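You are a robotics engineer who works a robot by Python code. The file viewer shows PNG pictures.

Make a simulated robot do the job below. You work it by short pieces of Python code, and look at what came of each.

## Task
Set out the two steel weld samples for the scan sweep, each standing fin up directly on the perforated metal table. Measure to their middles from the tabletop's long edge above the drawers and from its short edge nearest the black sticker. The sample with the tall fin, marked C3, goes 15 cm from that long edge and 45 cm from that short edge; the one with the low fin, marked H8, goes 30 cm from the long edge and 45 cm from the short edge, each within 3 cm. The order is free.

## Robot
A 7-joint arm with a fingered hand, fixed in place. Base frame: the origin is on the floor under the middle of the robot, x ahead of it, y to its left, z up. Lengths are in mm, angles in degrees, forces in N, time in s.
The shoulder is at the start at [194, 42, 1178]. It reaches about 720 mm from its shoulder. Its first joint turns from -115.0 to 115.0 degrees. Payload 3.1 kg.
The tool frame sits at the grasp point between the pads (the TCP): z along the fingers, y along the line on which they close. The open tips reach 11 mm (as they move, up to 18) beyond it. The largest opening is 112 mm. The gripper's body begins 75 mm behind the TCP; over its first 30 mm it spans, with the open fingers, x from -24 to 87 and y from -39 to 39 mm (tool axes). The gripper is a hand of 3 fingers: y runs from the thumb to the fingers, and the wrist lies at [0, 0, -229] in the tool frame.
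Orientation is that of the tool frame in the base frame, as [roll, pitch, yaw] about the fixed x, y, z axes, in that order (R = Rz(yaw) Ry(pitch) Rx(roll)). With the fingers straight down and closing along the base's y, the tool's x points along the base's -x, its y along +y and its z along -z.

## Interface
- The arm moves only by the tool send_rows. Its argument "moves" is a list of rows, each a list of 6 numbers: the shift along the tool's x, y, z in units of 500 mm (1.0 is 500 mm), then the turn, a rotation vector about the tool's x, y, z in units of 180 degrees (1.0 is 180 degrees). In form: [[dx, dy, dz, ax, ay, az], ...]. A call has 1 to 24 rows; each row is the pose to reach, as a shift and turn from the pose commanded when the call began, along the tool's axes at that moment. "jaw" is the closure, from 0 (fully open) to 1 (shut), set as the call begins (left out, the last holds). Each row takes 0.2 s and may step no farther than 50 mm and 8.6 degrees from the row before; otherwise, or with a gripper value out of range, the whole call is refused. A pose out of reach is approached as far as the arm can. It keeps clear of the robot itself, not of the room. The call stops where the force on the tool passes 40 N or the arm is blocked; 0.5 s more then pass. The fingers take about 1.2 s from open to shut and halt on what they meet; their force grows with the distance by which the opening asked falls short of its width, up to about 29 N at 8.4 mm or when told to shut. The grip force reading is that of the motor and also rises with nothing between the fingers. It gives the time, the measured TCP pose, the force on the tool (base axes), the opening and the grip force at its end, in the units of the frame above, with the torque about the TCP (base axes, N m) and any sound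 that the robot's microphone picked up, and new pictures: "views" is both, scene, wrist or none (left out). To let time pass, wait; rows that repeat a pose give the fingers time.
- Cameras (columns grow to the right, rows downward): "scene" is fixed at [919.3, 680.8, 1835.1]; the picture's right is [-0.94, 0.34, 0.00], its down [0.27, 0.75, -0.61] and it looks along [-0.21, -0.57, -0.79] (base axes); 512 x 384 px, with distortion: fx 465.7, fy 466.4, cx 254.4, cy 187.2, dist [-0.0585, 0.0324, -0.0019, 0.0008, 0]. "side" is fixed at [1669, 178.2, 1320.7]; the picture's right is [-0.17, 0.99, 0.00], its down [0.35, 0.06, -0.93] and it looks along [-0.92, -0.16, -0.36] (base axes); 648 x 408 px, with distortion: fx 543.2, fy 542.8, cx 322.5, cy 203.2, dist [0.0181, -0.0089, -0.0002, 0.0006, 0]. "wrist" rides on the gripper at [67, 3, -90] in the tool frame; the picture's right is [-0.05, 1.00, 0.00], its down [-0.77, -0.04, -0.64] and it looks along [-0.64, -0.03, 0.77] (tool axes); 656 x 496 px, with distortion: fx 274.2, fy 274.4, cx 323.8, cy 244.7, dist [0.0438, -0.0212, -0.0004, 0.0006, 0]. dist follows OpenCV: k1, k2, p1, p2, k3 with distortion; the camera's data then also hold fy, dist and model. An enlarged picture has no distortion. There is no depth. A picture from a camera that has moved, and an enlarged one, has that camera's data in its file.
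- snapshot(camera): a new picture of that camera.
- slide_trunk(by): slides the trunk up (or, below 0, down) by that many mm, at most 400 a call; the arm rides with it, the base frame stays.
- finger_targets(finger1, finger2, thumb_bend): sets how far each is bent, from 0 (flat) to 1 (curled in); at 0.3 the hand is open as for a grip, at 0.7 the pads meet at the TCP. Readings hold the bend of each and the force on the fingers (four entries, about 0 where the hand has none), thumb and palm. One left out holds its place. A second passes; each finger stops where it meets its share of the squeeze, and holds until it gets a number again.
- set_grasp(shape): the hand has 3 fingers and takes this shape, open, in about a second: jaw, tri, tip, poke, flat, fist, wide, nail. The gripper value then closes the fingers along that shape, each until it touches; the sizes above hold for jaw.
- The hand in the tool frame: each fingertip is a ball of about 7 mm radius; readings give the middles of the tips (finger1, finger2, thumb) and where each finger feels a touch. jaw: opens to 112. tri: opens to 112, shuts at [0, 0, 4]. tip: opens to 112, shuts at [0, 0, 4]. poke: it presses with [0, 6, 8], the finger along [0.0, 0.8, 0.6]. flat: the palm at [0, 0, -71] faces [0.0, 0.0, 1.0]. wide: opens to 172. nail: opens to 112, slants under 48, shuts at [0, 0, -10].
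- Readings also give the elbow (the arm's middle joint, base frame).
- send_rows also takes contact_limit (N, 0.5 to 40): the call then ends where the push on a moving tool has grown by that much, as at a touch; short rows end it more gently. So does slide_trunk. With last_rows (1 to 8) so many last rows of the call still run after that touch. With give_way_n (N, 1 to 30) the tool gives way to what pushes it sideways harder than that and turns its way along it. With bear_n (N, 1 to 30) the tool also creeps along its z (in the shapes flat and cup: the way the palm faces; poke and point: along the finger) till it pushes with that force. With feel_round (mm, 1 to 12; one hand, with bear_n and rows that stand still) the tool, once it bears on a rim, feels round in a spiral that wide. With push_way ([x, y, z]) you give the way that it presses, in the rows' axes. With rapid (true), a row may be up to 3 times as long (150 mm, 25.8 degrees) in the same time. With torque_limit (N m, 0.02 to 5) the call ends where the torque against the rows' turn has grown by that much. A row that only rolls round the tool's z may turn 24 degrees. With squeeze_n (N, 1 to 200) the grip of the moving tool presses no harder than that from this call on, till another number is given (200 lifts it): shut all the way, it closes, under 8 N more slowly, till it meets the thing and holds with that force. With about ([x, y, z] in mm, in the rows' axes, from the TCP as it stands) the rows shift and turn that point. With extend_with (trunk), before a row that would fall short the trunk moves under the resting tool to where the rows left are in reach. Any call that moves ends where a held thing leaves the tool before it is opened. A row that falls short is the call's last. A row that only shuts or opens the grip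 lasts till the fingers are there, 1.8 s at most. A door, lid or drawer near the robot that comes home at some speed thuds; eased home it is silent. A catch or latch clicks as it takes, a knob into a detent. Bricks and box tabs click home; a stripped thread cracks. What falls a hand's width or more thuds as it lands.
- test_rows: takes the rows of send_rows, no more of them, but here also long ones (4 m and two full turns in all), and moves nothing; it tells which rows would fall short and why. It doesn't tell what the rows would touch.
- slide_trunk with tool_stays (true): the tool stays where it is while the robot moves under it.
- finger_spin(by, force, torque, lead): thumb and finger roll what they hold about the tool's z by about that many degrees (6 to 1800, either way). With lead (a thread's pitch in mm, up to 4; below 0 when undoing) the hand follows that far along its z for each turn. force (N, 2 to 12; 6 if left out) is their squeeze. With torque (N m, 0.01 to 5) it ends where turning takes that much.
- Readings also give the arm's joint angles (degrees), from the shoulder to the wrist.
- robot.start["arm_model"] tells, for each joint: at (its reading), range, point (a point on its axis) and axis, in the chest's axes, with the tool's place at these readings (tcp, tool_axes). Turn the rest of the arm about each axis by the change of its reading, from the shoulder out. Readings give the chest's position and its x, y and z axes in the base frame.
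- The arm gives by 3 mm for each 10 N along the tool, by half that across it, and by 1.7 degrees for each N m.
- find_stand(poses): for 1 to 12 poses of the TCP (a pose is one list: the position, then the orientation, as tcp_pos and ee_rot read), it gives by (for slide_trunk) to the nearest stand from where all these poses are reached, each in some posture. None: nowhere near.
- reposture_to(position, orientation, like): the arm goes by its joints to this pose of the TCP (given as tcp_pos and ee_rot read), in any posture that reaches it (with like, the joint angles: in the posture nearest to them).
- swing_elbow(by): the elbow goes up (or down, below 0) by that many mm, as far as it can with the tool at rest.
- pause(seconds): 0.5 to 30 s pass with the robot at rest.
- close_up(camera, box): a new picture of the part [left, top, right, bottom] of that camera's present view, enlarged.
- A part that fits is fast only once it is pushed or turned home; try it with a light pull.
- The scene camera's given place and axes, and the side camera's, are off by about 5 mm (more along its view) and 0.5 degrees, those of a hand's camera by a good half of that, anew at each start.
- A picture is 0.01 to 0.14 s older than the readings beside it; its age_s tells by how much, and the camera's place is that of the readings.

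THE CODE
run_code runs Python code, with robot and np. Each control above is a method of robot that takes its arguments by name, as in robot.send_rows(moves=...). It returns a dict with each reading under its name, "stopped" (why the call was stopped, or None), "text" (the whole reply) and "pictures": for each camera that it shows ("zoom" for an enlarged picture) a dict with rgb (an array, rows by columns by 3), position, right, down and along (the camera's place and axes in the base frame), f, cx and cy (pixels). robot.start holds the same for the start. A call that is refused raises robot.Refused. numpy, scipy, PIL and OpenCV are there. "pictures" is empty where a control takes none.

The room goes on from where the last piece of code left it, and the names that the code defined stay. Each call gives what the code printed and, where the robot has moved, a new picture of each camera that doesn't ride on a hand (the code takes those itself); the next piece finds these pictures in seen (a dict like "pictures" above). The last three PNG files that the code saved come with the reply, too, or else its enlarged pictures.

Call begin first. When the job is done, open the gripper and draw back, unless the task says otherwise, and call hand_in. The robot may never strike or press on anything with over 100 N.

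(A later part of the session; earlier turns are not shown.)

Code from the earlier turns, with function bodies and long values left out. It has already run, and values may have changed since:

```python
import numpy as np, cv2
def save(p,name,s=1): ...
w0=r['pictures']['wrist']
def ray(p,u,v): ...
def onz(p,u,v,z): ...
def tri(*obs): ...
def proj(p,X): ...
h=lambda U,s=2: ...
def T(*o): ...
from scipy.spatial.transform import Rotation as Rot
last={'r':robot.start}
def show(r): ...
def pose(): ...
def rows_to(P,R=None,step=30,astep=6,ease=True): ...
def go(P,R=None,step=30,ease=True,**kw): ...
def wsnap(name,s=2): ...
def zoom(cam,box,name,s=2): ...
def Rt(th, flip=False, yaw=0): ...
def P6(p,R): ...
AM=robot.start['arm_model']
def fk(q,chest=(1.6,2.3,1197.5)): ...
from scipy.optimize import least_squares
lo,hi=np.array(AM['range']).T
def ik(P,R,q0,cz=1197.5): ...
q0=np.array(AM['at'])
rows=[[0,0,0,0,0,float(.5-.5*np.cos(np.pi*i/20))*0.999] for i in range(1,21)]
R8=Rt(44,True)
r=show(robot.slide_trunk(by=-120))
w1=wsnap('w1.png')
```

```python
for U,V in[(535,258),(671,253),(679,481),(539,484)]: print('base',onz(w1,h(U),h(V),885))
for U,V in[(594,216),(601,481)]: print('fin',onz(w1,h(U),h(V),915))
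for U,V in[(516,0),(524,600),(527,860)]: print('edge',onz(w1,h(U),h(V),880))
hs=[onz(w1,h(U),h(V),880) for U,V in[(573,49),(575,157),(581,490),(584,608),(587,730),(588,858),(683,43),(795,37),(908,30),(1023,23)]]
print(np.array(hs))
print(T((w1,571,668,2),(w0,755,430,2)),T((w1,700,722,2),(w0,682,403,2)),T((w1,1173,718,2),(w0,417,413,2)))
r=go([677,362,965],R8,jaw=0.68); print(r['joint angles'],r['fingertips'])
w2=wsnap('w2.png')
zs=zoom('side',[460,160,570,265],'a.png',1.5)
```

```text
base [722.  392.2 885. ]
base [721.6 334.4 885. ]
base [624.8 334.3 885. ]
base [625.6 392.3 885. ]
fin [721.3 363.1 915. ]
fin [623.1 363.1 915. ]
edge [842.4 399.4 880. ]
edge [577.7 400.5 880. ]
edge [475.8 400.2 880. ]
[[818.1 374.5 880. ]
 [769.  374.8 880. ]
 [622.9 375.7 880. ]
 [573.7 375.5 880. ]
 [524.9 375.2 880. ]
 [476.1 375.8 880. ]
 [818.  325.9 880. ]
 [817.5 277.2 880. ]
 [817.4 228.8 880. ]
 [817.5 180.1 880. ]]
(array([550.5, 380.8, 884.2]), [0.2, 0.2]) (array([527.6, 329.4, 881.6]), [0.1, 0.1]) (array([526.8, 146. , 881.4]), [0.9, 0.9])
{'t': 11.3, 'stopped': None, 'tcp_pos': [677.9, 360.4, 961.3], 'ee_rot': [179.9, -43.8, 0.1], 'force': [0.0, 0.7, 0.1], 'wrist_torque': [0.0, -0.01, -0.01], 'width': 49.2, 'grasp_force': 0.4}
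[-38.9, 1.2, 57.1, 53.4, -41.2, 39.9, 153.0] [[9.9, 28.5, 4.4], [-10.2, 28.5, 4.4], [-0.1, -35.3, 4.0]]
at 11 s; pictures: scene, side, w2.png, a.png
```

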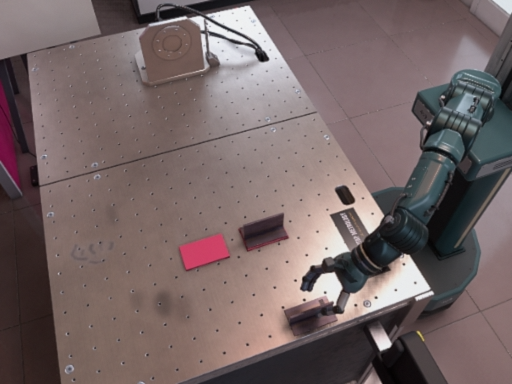

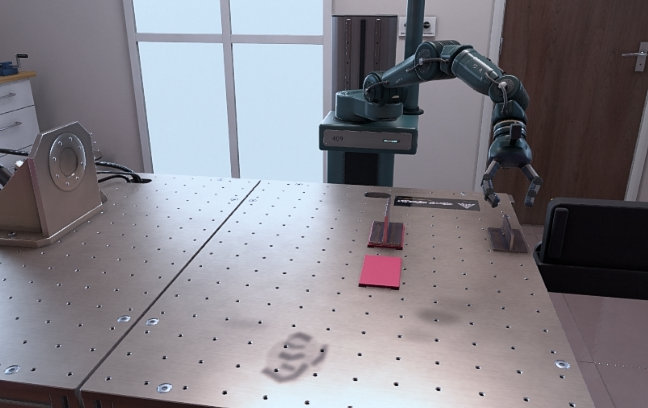

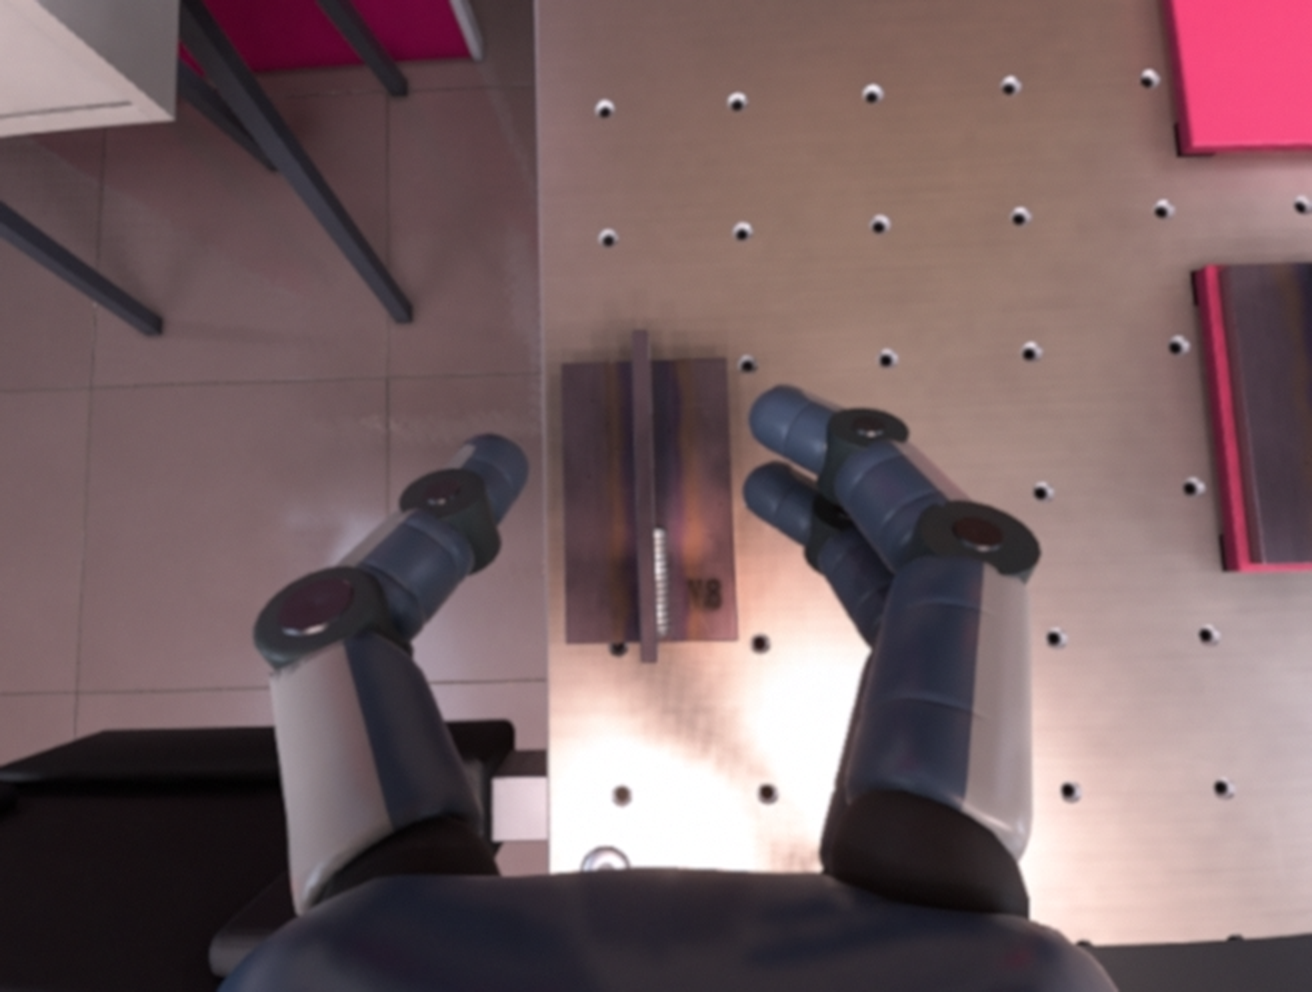

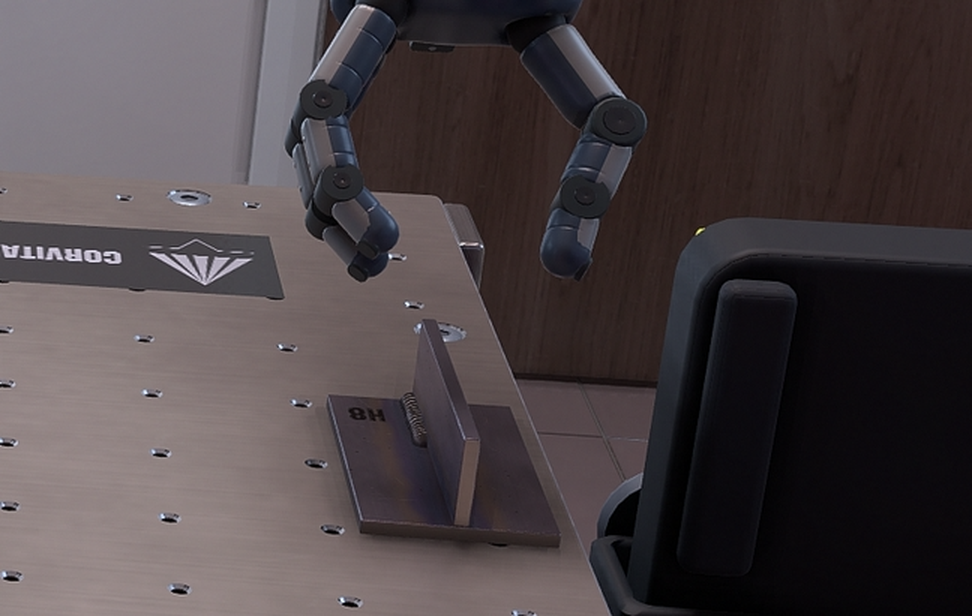

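```python
pairs=[((575,157),(608,238)),((573,49),(604,109)),((686,151),(742,232)),((799,145),(880,225)),((915,138),(1020,216)),((698,487),(760,643)),((702,604),(768,793)),((584,608),(622,795)),((689,260),(747,364)),((804,255),(888,358)),((921,249),(1031,351))]
for a,b in pairs: print(T((w1,*a,2),(w2,*b,2)))
print('base')
for a,b in [((535,258),(562,364)),((671,253),(726,358)),((679,481),(738,640)),((539,484),(566,643))]: print(T((w1,*a,2),(w2,*b,2)), onz(w2,h(b[0]),h(b[1]),882))
print('fin')
for a,b in [((594,216),(640,331)),((601,481),(650,662))]: print(T((w1,*a,2),(w2,*b,2)),onz(w2,h(b[0]),h(b[1]),912))
print(w1['position'],w2['position'])
print(T((w2,640,331,2),(zs,472,440,1.5)),T((w2,650,662,2),(zs,429,320,1.5)))
p,R=pose()
for f in last['r']['fingertips']:
    X=p+R.apply(f); print(X,proj(zs,X)*1.5,proj(w2,X)*2)
```

```text
(array([777.8, 376.8, 867.5]), [0.1, 0.1])
(array([831.4, 376.9, 865.4]), [0.3, 0.3])
(array([775.6, 325.7, 871. ]), [0.0, 0.0])
(array([773.7, 275.7, 873.5]), [0.2, 0.2])
(array([775.1, 224.3, 871.4]), [0.2, 0.2])
(array([622.9, 326. , 873.2]), [0.2, 0.2])
(array([573.3, 326.3, 875.5]), [0.2, 0.2])
(array([572.8, 376.5, 874.2]), [0.2, 0.2])
(array([724.3, 326.1, 872.8]), [0.0, 0.0])
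(array([723.7, 275.6, 873.5]), [0.3, 0.3])
(array([724. , 225. , 872.7]), [0.3, 0.3])
base
(array([725.6, 393.9, 878.1]), [0.2, 0.2]) [724.3 393.4 882. ]
(array([725.6, 334.2, 877.1]), [0.1, 0.1]) [724.  334.9 882. ]
(array([625.3, 334.4, 878.9]), [0.3, 0.3]) [625.8 335.  882. ]
(array([626. , 393.9, 879.9]), [0.4, 0.4]) [626.3 394.  882. ]
fin
(array([725.7, 364.1, 907.5]), [0.1, 0.1]) [724.  364.1 912. ]
(array([624.2, 364.4, 903.4]), [0.1, 0.1]) [626.1 364.2 912. ]
[ 604.5  340.5 1110.7] [ 663.6  358.5 1073.9]
(array([723.7, 364.9, 913.2]), [0.9, 0.9]) (array([626.9, 365. , 914.4]), [0.9, 0.9])
[688.1 331.9 965. ] [363.4 236.5] [794.2 402.8]
[673.6 331.9 951.1] [352.9 261.3] [782.9 481.6]
[680.6 395.7 958.3] [567.6 260.2] [488.  456.4]
at 11 s; pictures: none, as the robot has not moved
```

```python
r=go([672,364,925],R8,jaw=0.82); print(r['joint angles'],r['fingertips'])
w3=wsnap('w3.png')
zs=zoom('side',[470,190,560,265],'a.png',1.5)
```

```text
{'t': 12.3, 'stopped': None, 'tcp_pos': [669.8, 365.0, 925.2], 'ee_rot': [179.9, -43.9, 0.1], 'force': [-0.2, 0.4, -0.9], 'wrist_torque': [-0.03, 0.0, 0.02], 'width': 19.5, 'grasp_force': 0.1}
[-40.8, 2.7, 59.8, 57.5, -47.7, 35.2, 161.4] [[10.3, 14.2, 2.7], [-10.3, 14.1, 3.2], [0.2, -14.6, 2.4]]
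at 12 s; pictures: scene, side, w3.png, a.png
```

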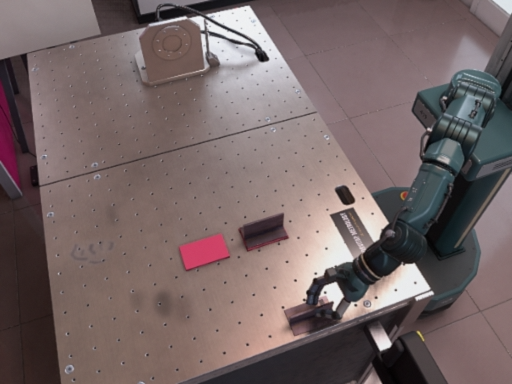

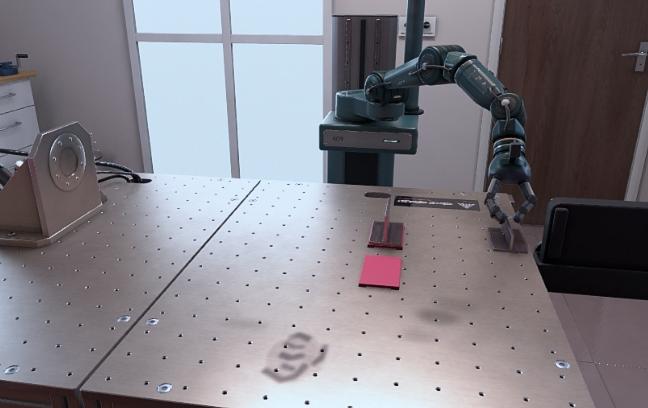

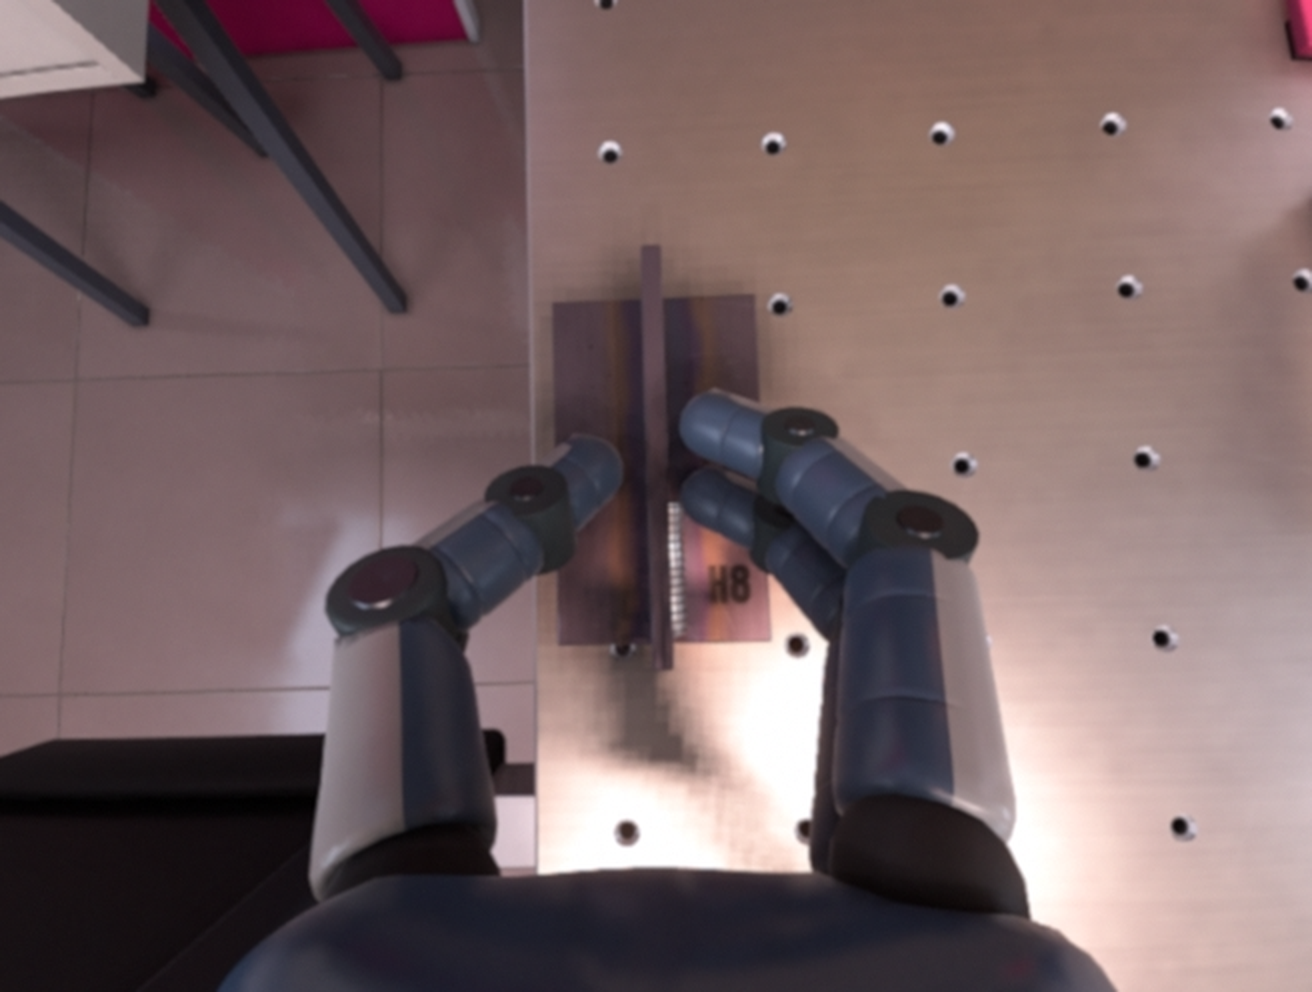

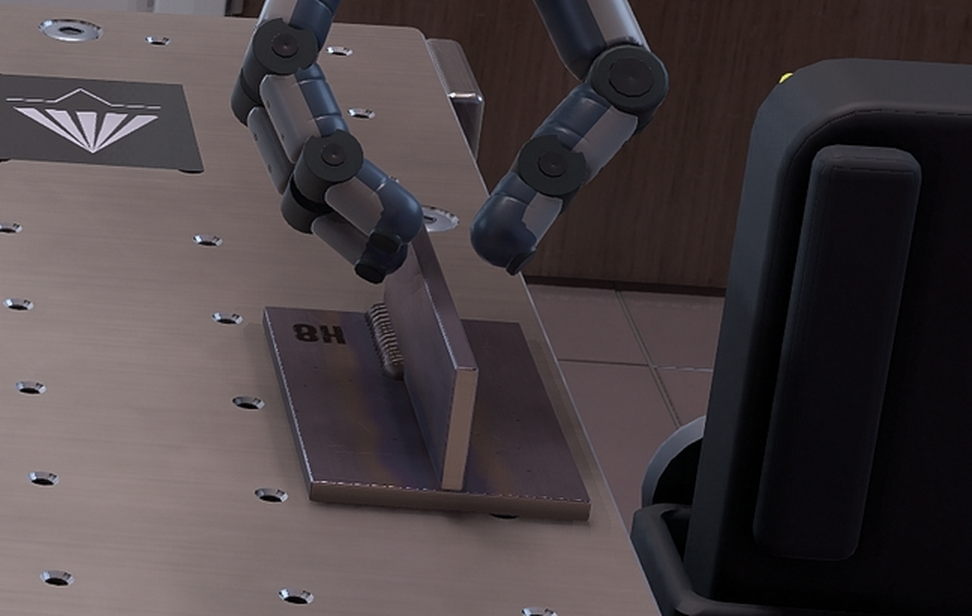

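```python
r=go([673,364,890],R8,step=2,ease=False,contact_limit=3); print(r['text'])
w4=wsnap('w4.png')
zs=zoom('side',[470,190,560,265],'a.png',1.5)
```

```text
{'t': 15.8, 'stopped': "stopped in row 15: the force on the tool changed by as much as was asked; the commanded pose now lies on the row's line, as far along as the tool got", 'tcp_pos': [672.9, 363.1, 903.7], 'ee_rot': [179.8, -43.9, 0.2], 'force': [-0.4, -0.4, 1.9], 'wrist_torque': [-0.06, -0.02, -0.01], 'width': 20.2, 'grasp_force': 0.0}
t: 15.8
tcp_pos: [672.9, 363.1, 903.7]
ee_rot: [179.8, -43.9, 0.2]
force: [-0.4, -0.4, 1.9]
wrist_torque: [-0.06, -0.02, -0.01]
width: 20.2
grasp_force: 0.0
shape: jaw
bend: [0.63, 0.62, 0.63]
finger forces: [0.0, 1.8, 0.0, 0.1, 0.0, 0.1]
fingertips: [[9.6, 17.3, 3.5], [-10.5, 17.2, 4.5], [-0.3, -17.3, 3.2]]
touch: [-, [-14.1, 16.9, 12.2], -]
joint angles: [-41.1, 3.4, 63.5, 56.2, -50.2, 33.5, 164.1]
elbow: [346.9, 230.1, 1151.4]
joints allow a turn about the tool's z of: [40.0, -340.0]
trunk travel left (down, up): [-655.0, 335.0]
chest position: [0.8, 3.6, 1077.9]
chest axes: [[1.0, 0.0, -0.0014], [0.0, 1.0, -0.0029], [0.0014, 0.0029, 1.0]]
stopped in row 15: the force on the tool changed by as much as was asked; the commanded pose now lies on the row's line, as far along as the tool got
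at 16 s; pictures: scene, side, w4.png, a.png
```

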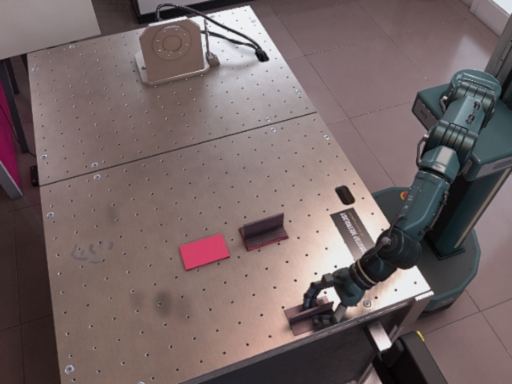

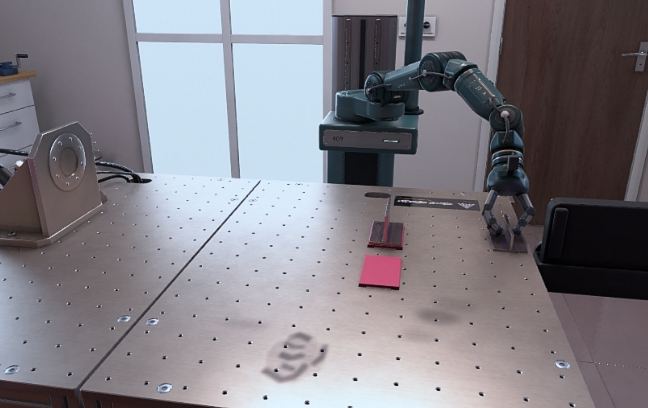

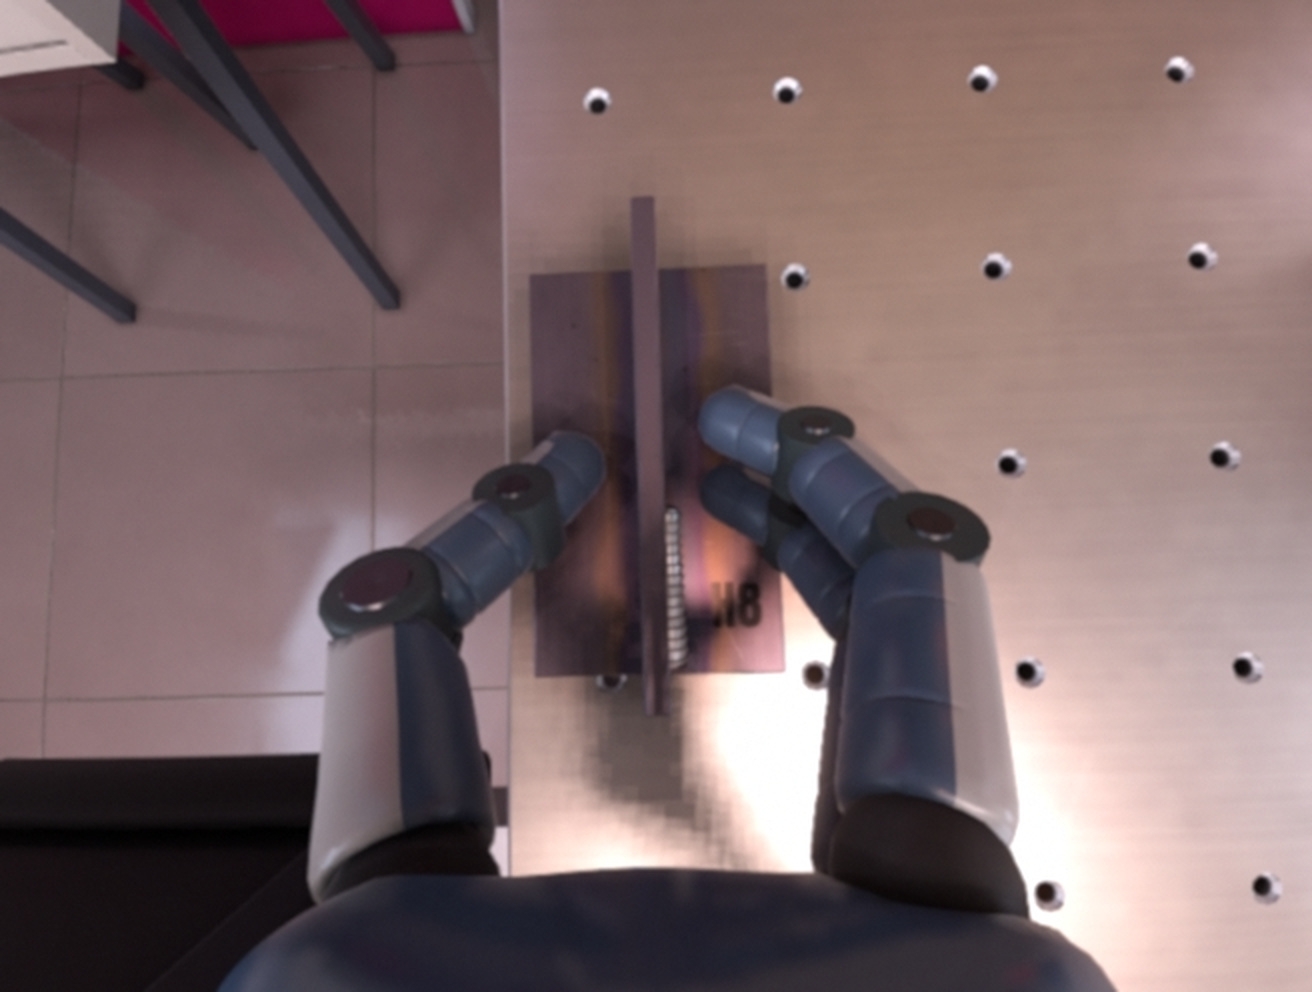

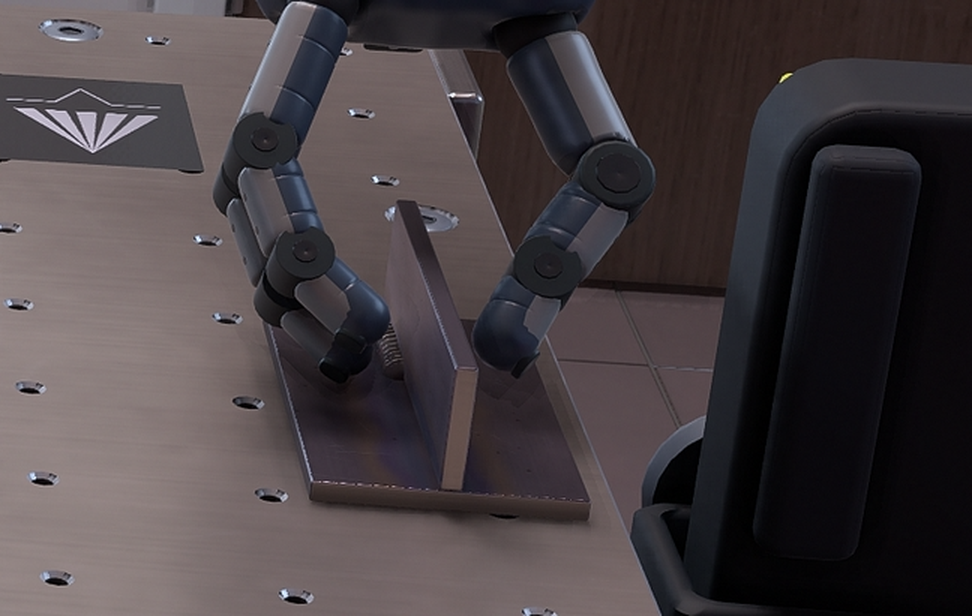

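```python
def rel(d,n=4,hold=0,ease=True,**kw):
    p,R=pose(); dt=R.inv().apply(np.array(d,float))
    rows=[]
    for i in range(1,n+1):
        s=i/n
        if ease: s=.5-.5*np.cos(np.pi*s)
        rows.append([float(x) for x in dt*s/500]+[0,0,0])
    rows+= [rows[-1]]*hold
    return show(robot.send_rows(moves=rows,**kw))
r=rel([0,0.5,1.8],2)
r=rel([0,0,0],1,hold=7,jaw=1.0); print(r['text'])
w5=wsnap('w5.png')
zs=zoom('side',[470,190,560,265],'a.png',1.5)
```

```text
{'t': 16.5, 'stopped': None, 'tcp_pos': [672.6, 365.0, 904.0], 'ee_rot': [179.9, -43.9, 0.2], 'force': [0.2, 0.0, 0.4], 'wrist_torque': [-0.03, -0.01, 0.01], 'width': 20.7, 'grasp_force': 0.1}
{'t': 19.3, 'stopped': None, 'tcp_pos': [672.9, 365.0, 903.8], 'ee_rot': [179.8, -44.0, 0.2], 'force': [0.3, -0.7, 1.2], 'wrist_torque': [0.0, 0.0, -0.05], 'width': 2.8, 'grasp_force': 29.0}
t: 19.3
tcp_pos: [672.9, 365.0, 903.8]
ee_rot: [179.8, -44.0, 0.2]
force: [0.3, -0.7, 1.2]
mean force: [0.11, -0.2, -0.03]
wrist_torque: [0.0, 0.0, -0.05]
width: 2.8
grasp_force: 29.0
shape: jaw
bend: [0.7, 0.7, 0.7]
finger forces: [13.7, 12.5, 0.1, 0.0, 26.5, 0.0]
fingertips: [[10.0, 6.8, 3.7], [-9.8, 6.6, 3.7], [-0.6, -6.0, 1.9]]
touch: [[10.1, 3.2, 4.3], [-10.0, 3.4, 3.5], [-0.6, -2.0, 1.8]]
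joint angles: [-41.2, 3.4, 63.3, 56.3, -50.2, 33.5, 164.1]
elbow: [342.5, 230.2, 1152.7]
joints allow a turn about the tool's z of: [40.0, -340.0]
trunk travel left (down, up): [-655.0, 335.0]
chest position: [1.2, 3.3, 1077.6]
chest axes: [[1.0, 0.0, -0.002], [0.0, 1.0, -0.0033], [0.002, 0.0033, 1.0]]
at 19 s; pictures: scene, side, w5.png, a.png
```

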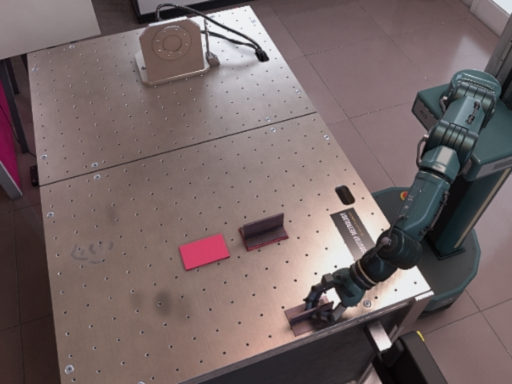

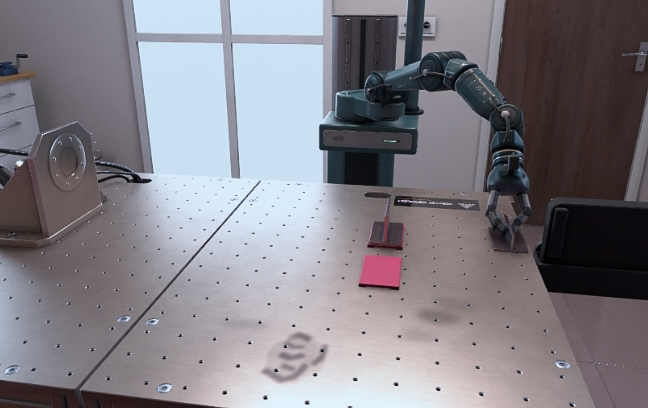

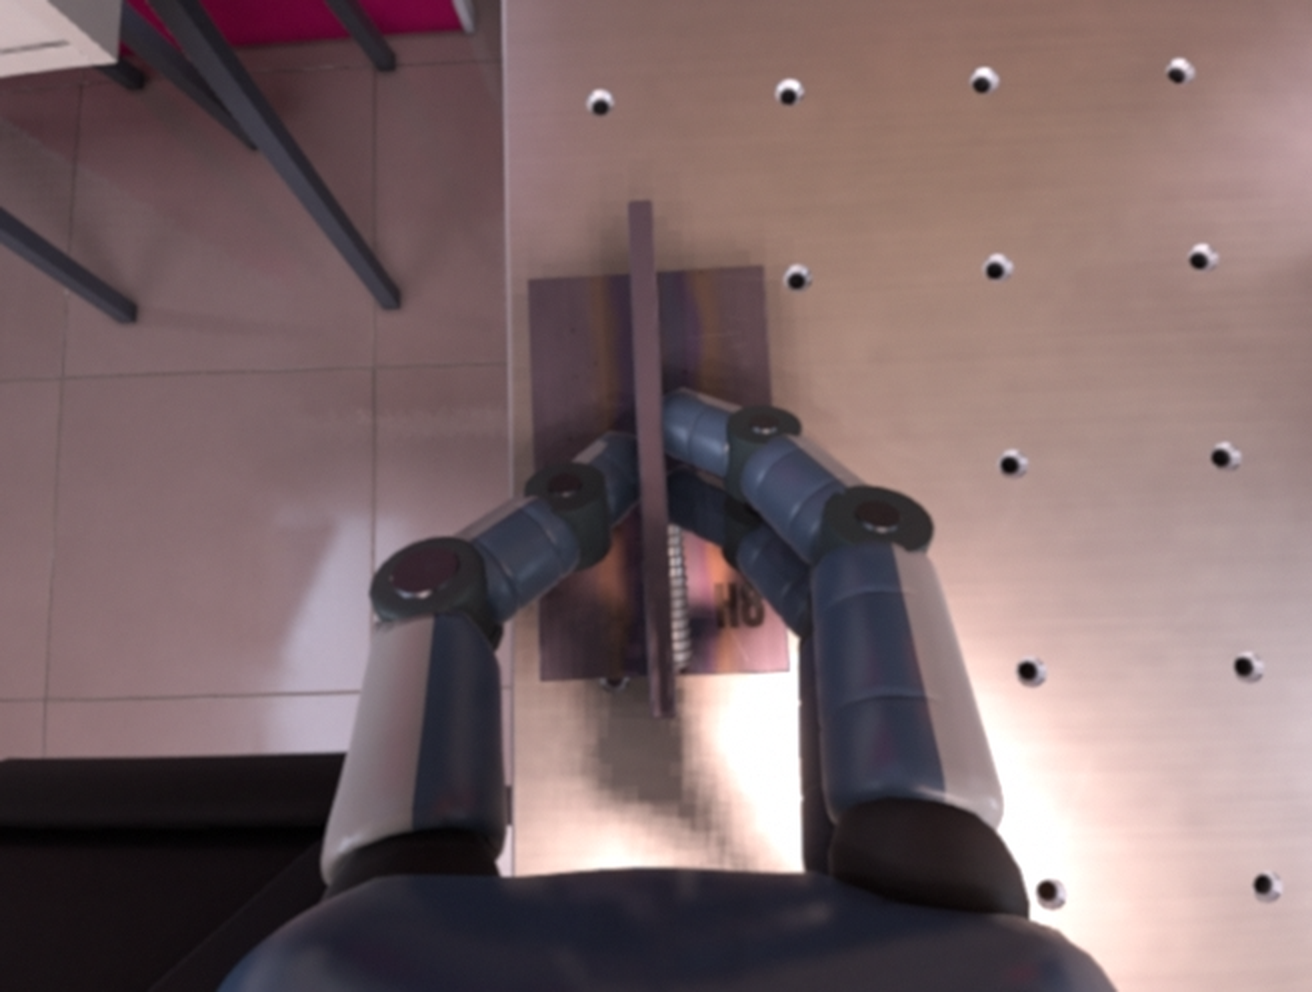

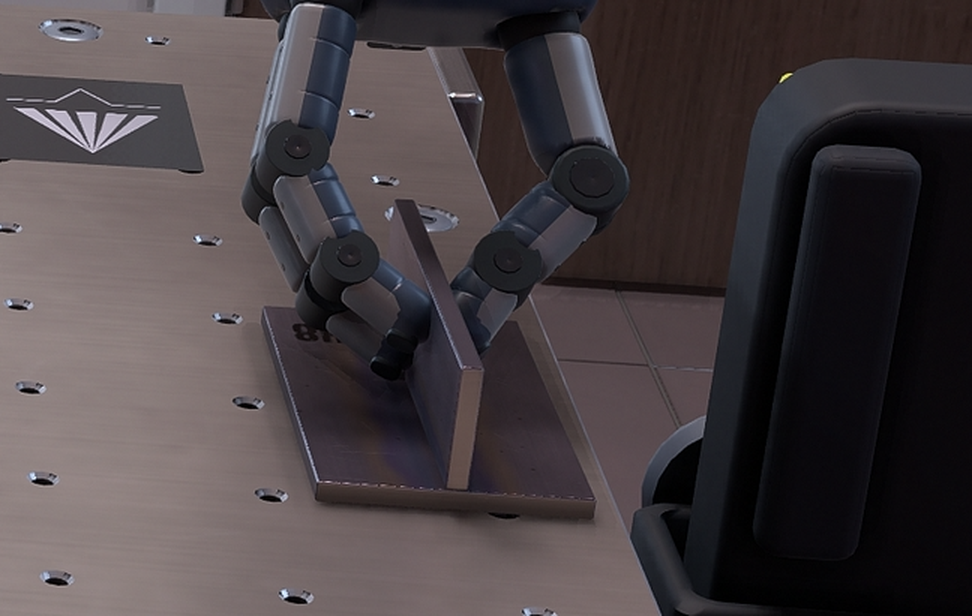

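```python
r=rel([0,0,15],6,hold=4); print(r['text'])
w6=wsnap('w6.png')
zs=zoom('side',[470,190,560,265],'a.png',1.5)
```

```text
{'t': 21.4, 'stopped': None, 'tcp_pos': [673.4, 363.9, 918.1], 'ee_rot': [179.9, -43.7, 0.1], 'force': [0.0, 0.0, -3.5], 'wrist_torque': [0.03, 0.01, -0.02], 'width': 2.4, 'grasp_force': 28.5}
t: 21.4
tcp_pos: [673.4, 363.9, 918.1]
ee_rot: [179.9, -43.7, 0.1]
force: [0.0, 0.0, -3.5]
mean force: [0.13, 0.19, -3.37]
wrist_torque: [0.03, 0.01, -0.02]
width: 2.4
grasp_force: 28.5
shape: jaw
bend: [0.7, 0.7, 0.7]
finger forces: [13.6, 13.0, 0.0, 0.0, 26.2, 0.0]
fingertips: [[10.0, 6.8, 3.7], [-9.8, 6.6, 3.7], [-0.6, -6.0, 1.9]]
touch: [[10.1, 3.4, 4.1], [-9.6, 2.9, 3.1], [-0.1, -2.3, 2.8]]
joint angles: [-40.9, 3.0, 61.2, 56.6, -48.1, 34.8, 161.7]
elbow: [340.5, 227.7, 1164.9]
joints allow a turn about the tool's z of: [40.0, -330.0]
trunk travel left (down, up): [-655.0, 335.0]
chest position: [1.5, 3.3, 1077.6]
chest axes: [[1.0, 0.0, -0.0022], [0.0, 1.0, -0.0034], [0.0022, 0.0034, 1.0]]
at 21 s; pictures: scene, side, w6.png, a.png
```

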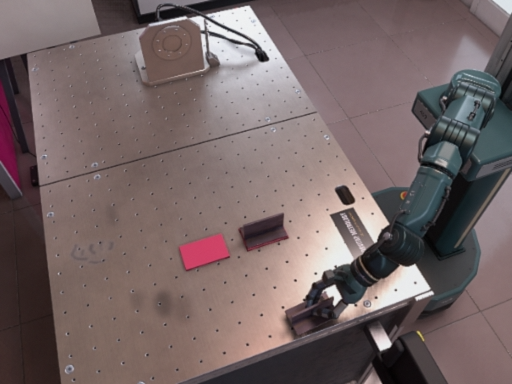

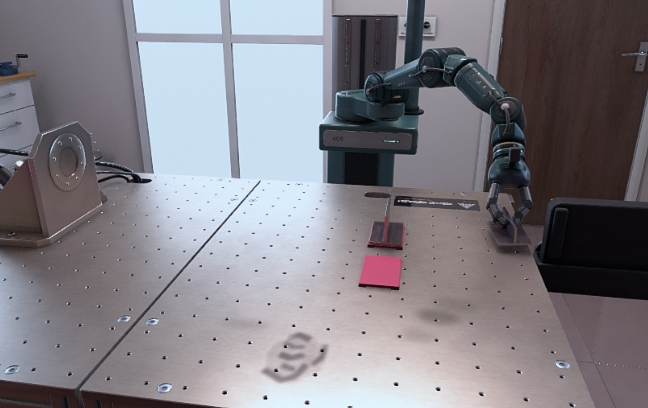

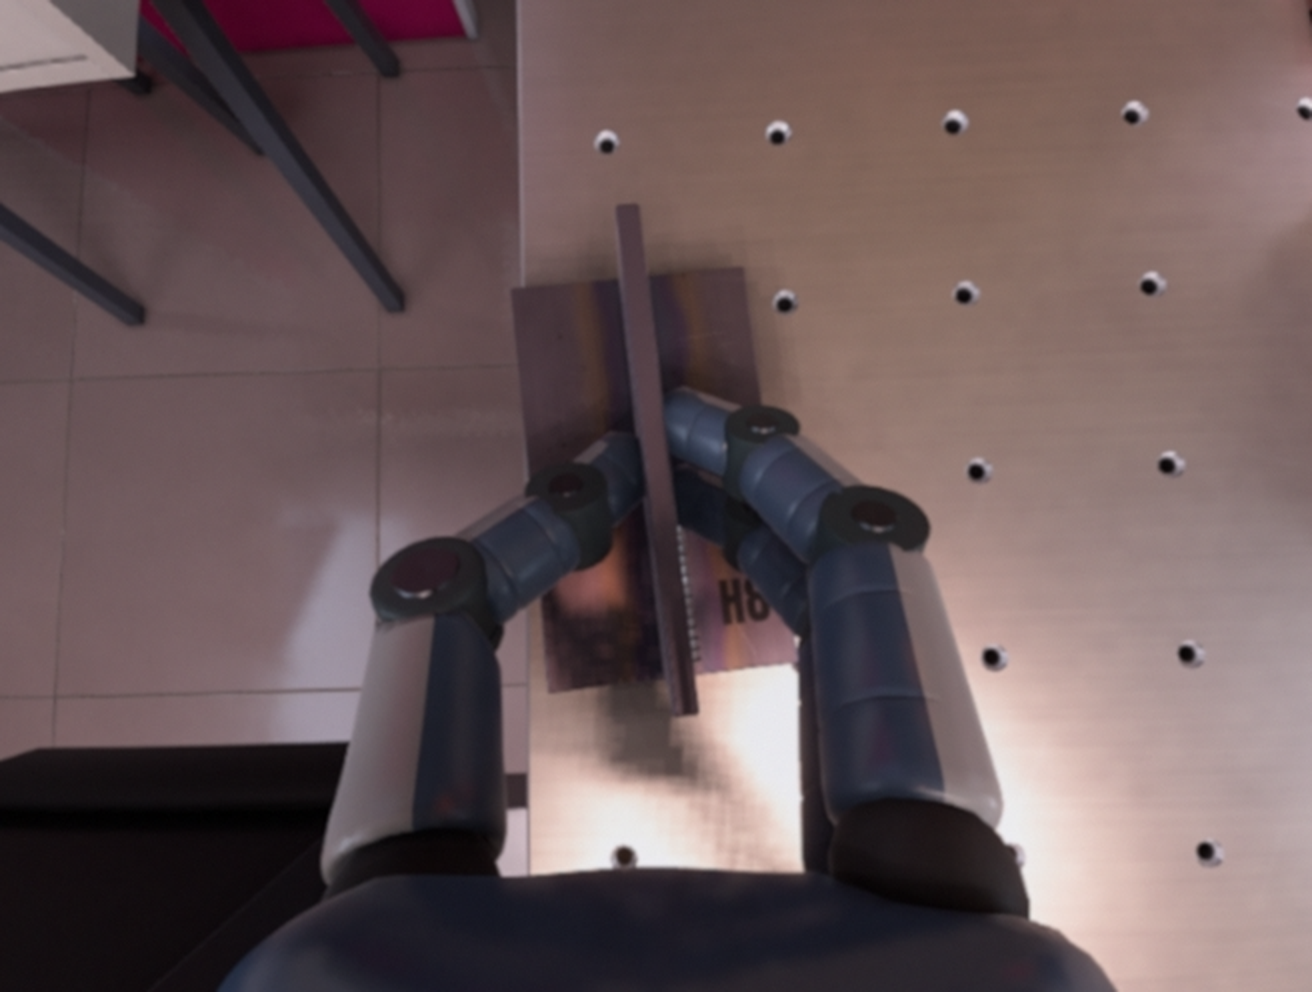

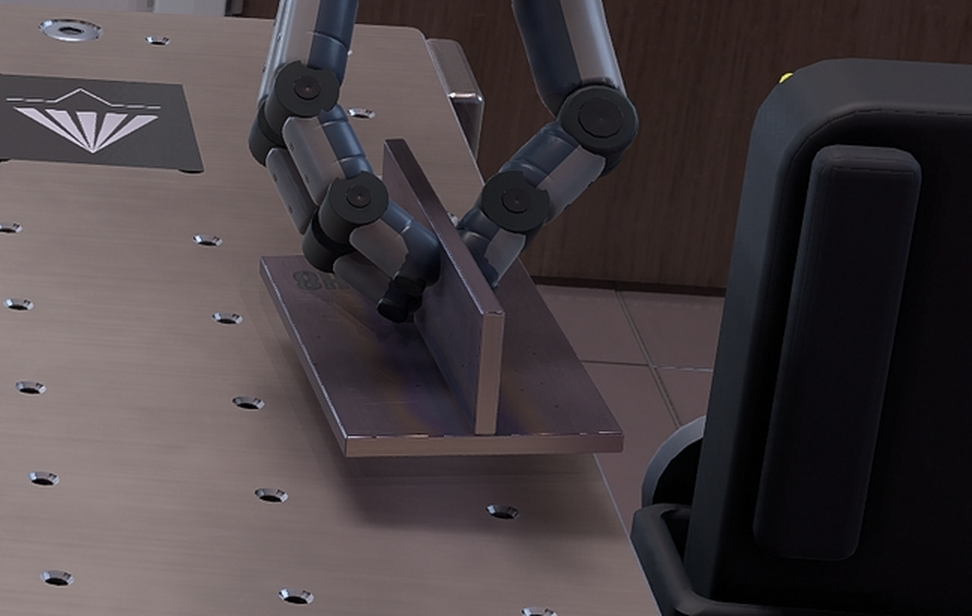

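```python
r=rel([0,-90,8],10,hold=3); print(r['touch'] if 'touch' in r else '', r['joint angles'])
w7=wsnap('w7.png',1.5)
r=show(robot.pause(seconds=1.5))
w8=wsnap('w8.png',1.5)
zs=zoom('side',[410,180,530,265],'a.png',1.5)
```

```text
{'t': 24.1, 'stopped': None, 'tcp_pos': [671.2, 275.1, 927.2], 'ee_rot': [179.9, -43.7, 0.1], 'force': [0.8, 0.2, -3.3], 'wrist_torque': [-0.02, -0.02, 0.01], 'width': 2.5, 'grasp_force': 29.0}
[[9.7, 2.7, 3.7], [-10.6, 2.7, 2.8], [0.2, -1.6, 3.5]] [-49.4, 24.9, 48.1, 80.3, -59.2, 19.4, 165.8]
{'t': 25.6, 'stopped': None, 'tcp_pos': [671.2, 275.1, 927.2], 'ee_rot': [179.9, -43.7, 0.1], 'force': [0.0, 0.1, -4.2], 'wrist_torque': [0.02, 0.0, 0.01], 'width': 2.4, 'grasp_force': 28.5}
at 26 s; pictures: scene, side, w7.png, w8.png, a.png
```

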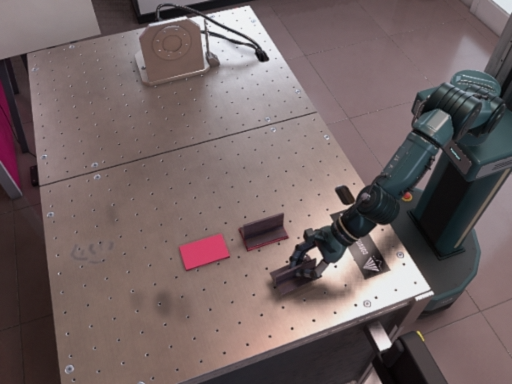

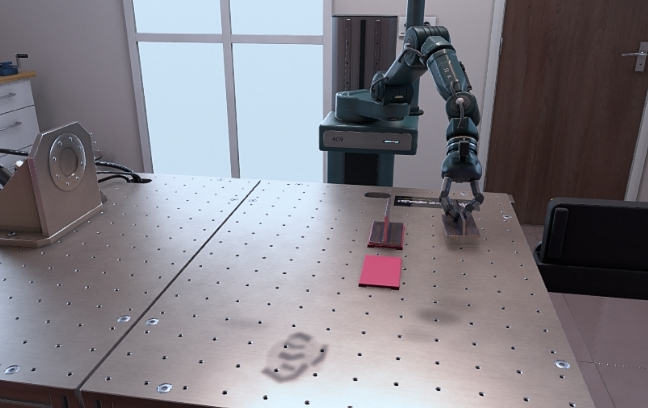

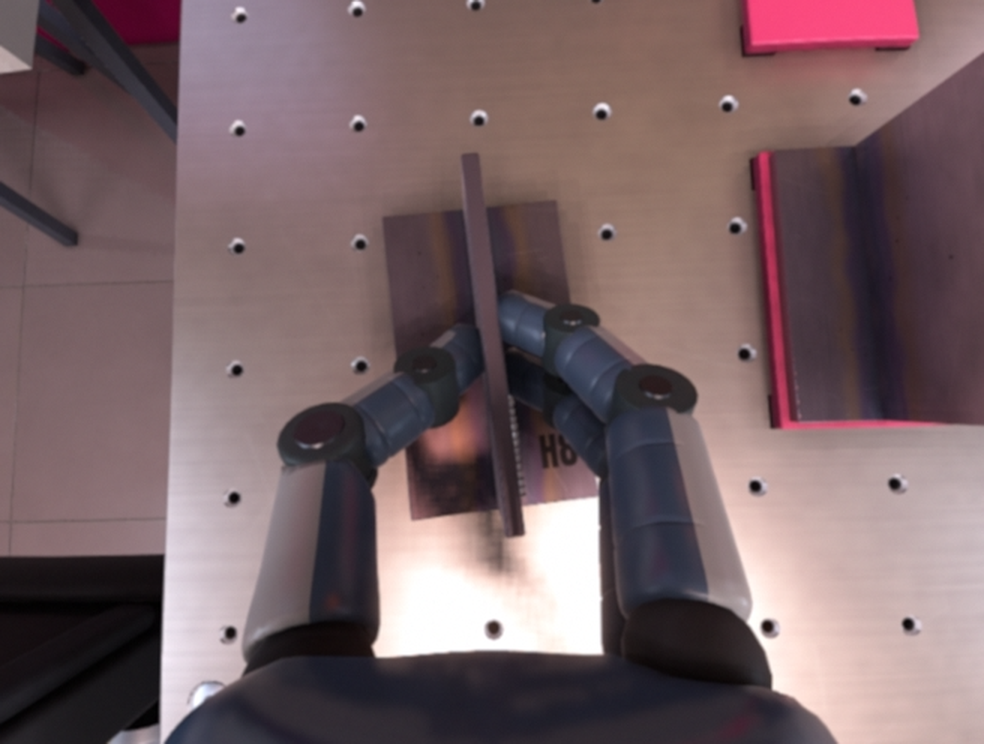

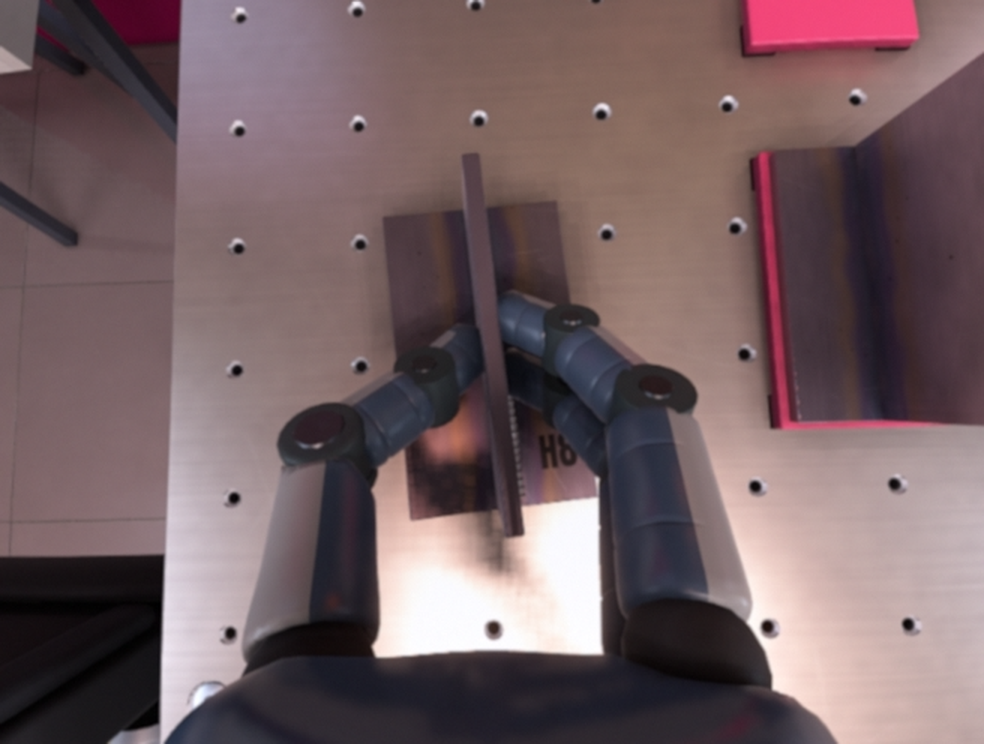

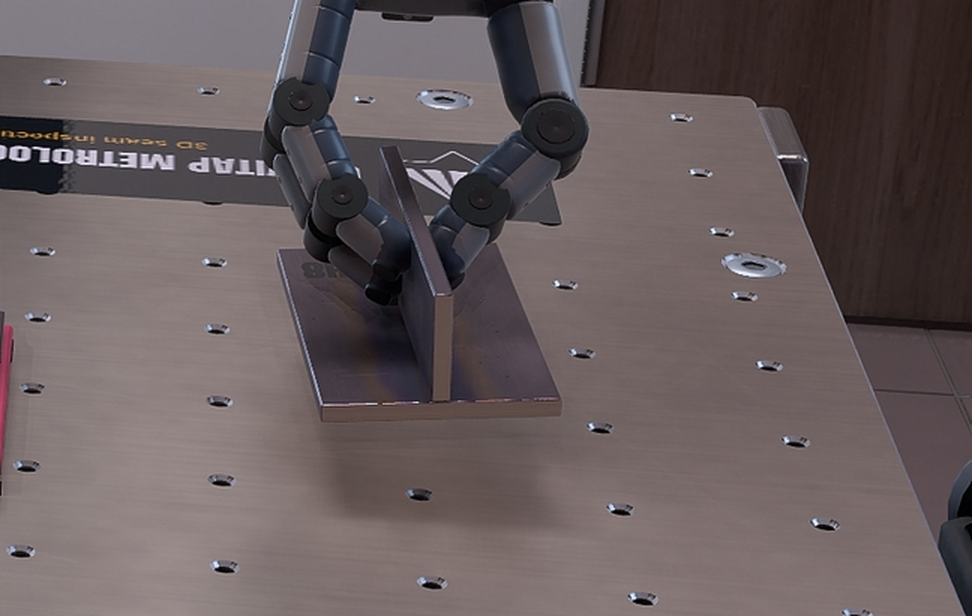

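```python
r=rel([0,0,85],10); print(r['joint angles'])
rows=rows_to([699,-50,1010],R8,step=22)
print(len(rows),robot.test_rows(moves=rows)['text'])
```

```text
{'t': 27.0, 'stopped': 'stopped in row 5: the held thing left the tool; the commanded pose is now the measured one', 'tcp_pos': [670.9, 274.1, 948.4], 'ee_rot': [179.9, -43.9, 0.1], 'force': [0.7, 0.1, 0.6], 'wrist_torque': [0.05, -0.04, -0.03], 'width': 0.0, 'grasp_force': 28.9}
[-53.3, 29.9, 46.4, 77.9, -49.2, 21.1, 154.6]
24 every row is in reach
fingertips at the last pose, as now bent (base frame): [[708.0, -47.0, 1016.0], [694.0, -48.0, 1002.0], [699.0, -55.0, 1011.0]]
at 27 s; pictures: scene, side
```

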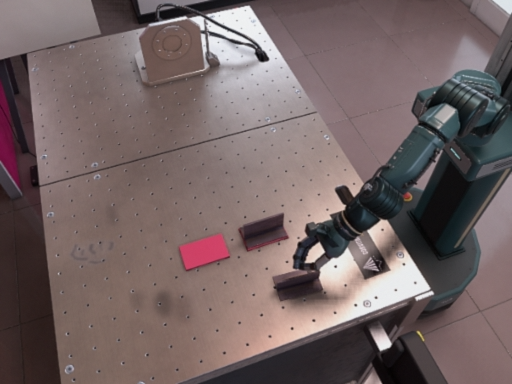

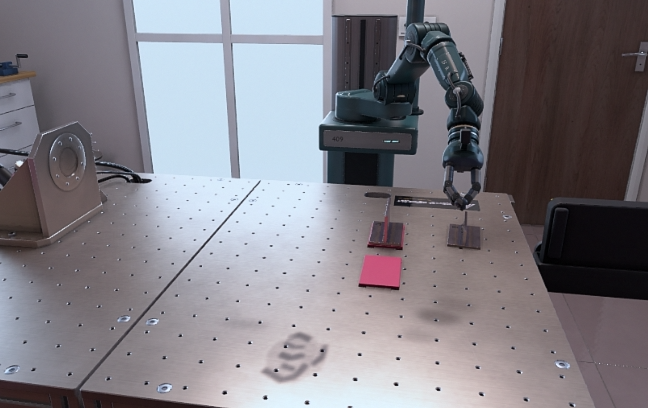

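```python
print(r['text'])
w9=wsnap('w9.png')
zs=zoom('side',[410,180,530,265],'a.png',1.5)
zc=zoom('scene',[255,220,355,310],'b.png',2)
```

```text
t: 27.0
tcp_pos: [670.9, 274.1, 948.4]
ee_rot: [179.9, -43.9, 0.1]
force: [0.7, 0.1, 0.6]
wrist_torque: [0.05, -0.04, -0.03]
width: 0.0
grasp_force: 28.9
shape: jaw
bend: [0.75, 0.75, 0.9]
finger forces: [0.0, 0.1, 0.0, 0.0, 0.0, 0.0]
fingertips: [[10.1, -3.2, 0.8], [-10.1, -3.1, 2.3], [-0.8, 4.6, -1.5]]
joint angles: [-53.3, 29.9, 46.4, 77.9, -49.2, 21.1, 154.6]
elbow: [321.9, 186.4, 1216.4]
joints allow a turn about the tool's z of: [50.0, -340.0]
trunk travel left (down, up): [-655.0, 335.0]
chest position: [0.7, 3.0, 1076.4]
chest axes: [[1.0, 0.0, -0.0016], [0.0, 1.0, -0.0029], [0.0016, 0.0029, 1.0]]
stopped in row 5: the held thing left the tool; the commanded pose is now the measured one
at 30 s; pictures: w9.png, a.png, b.png
```

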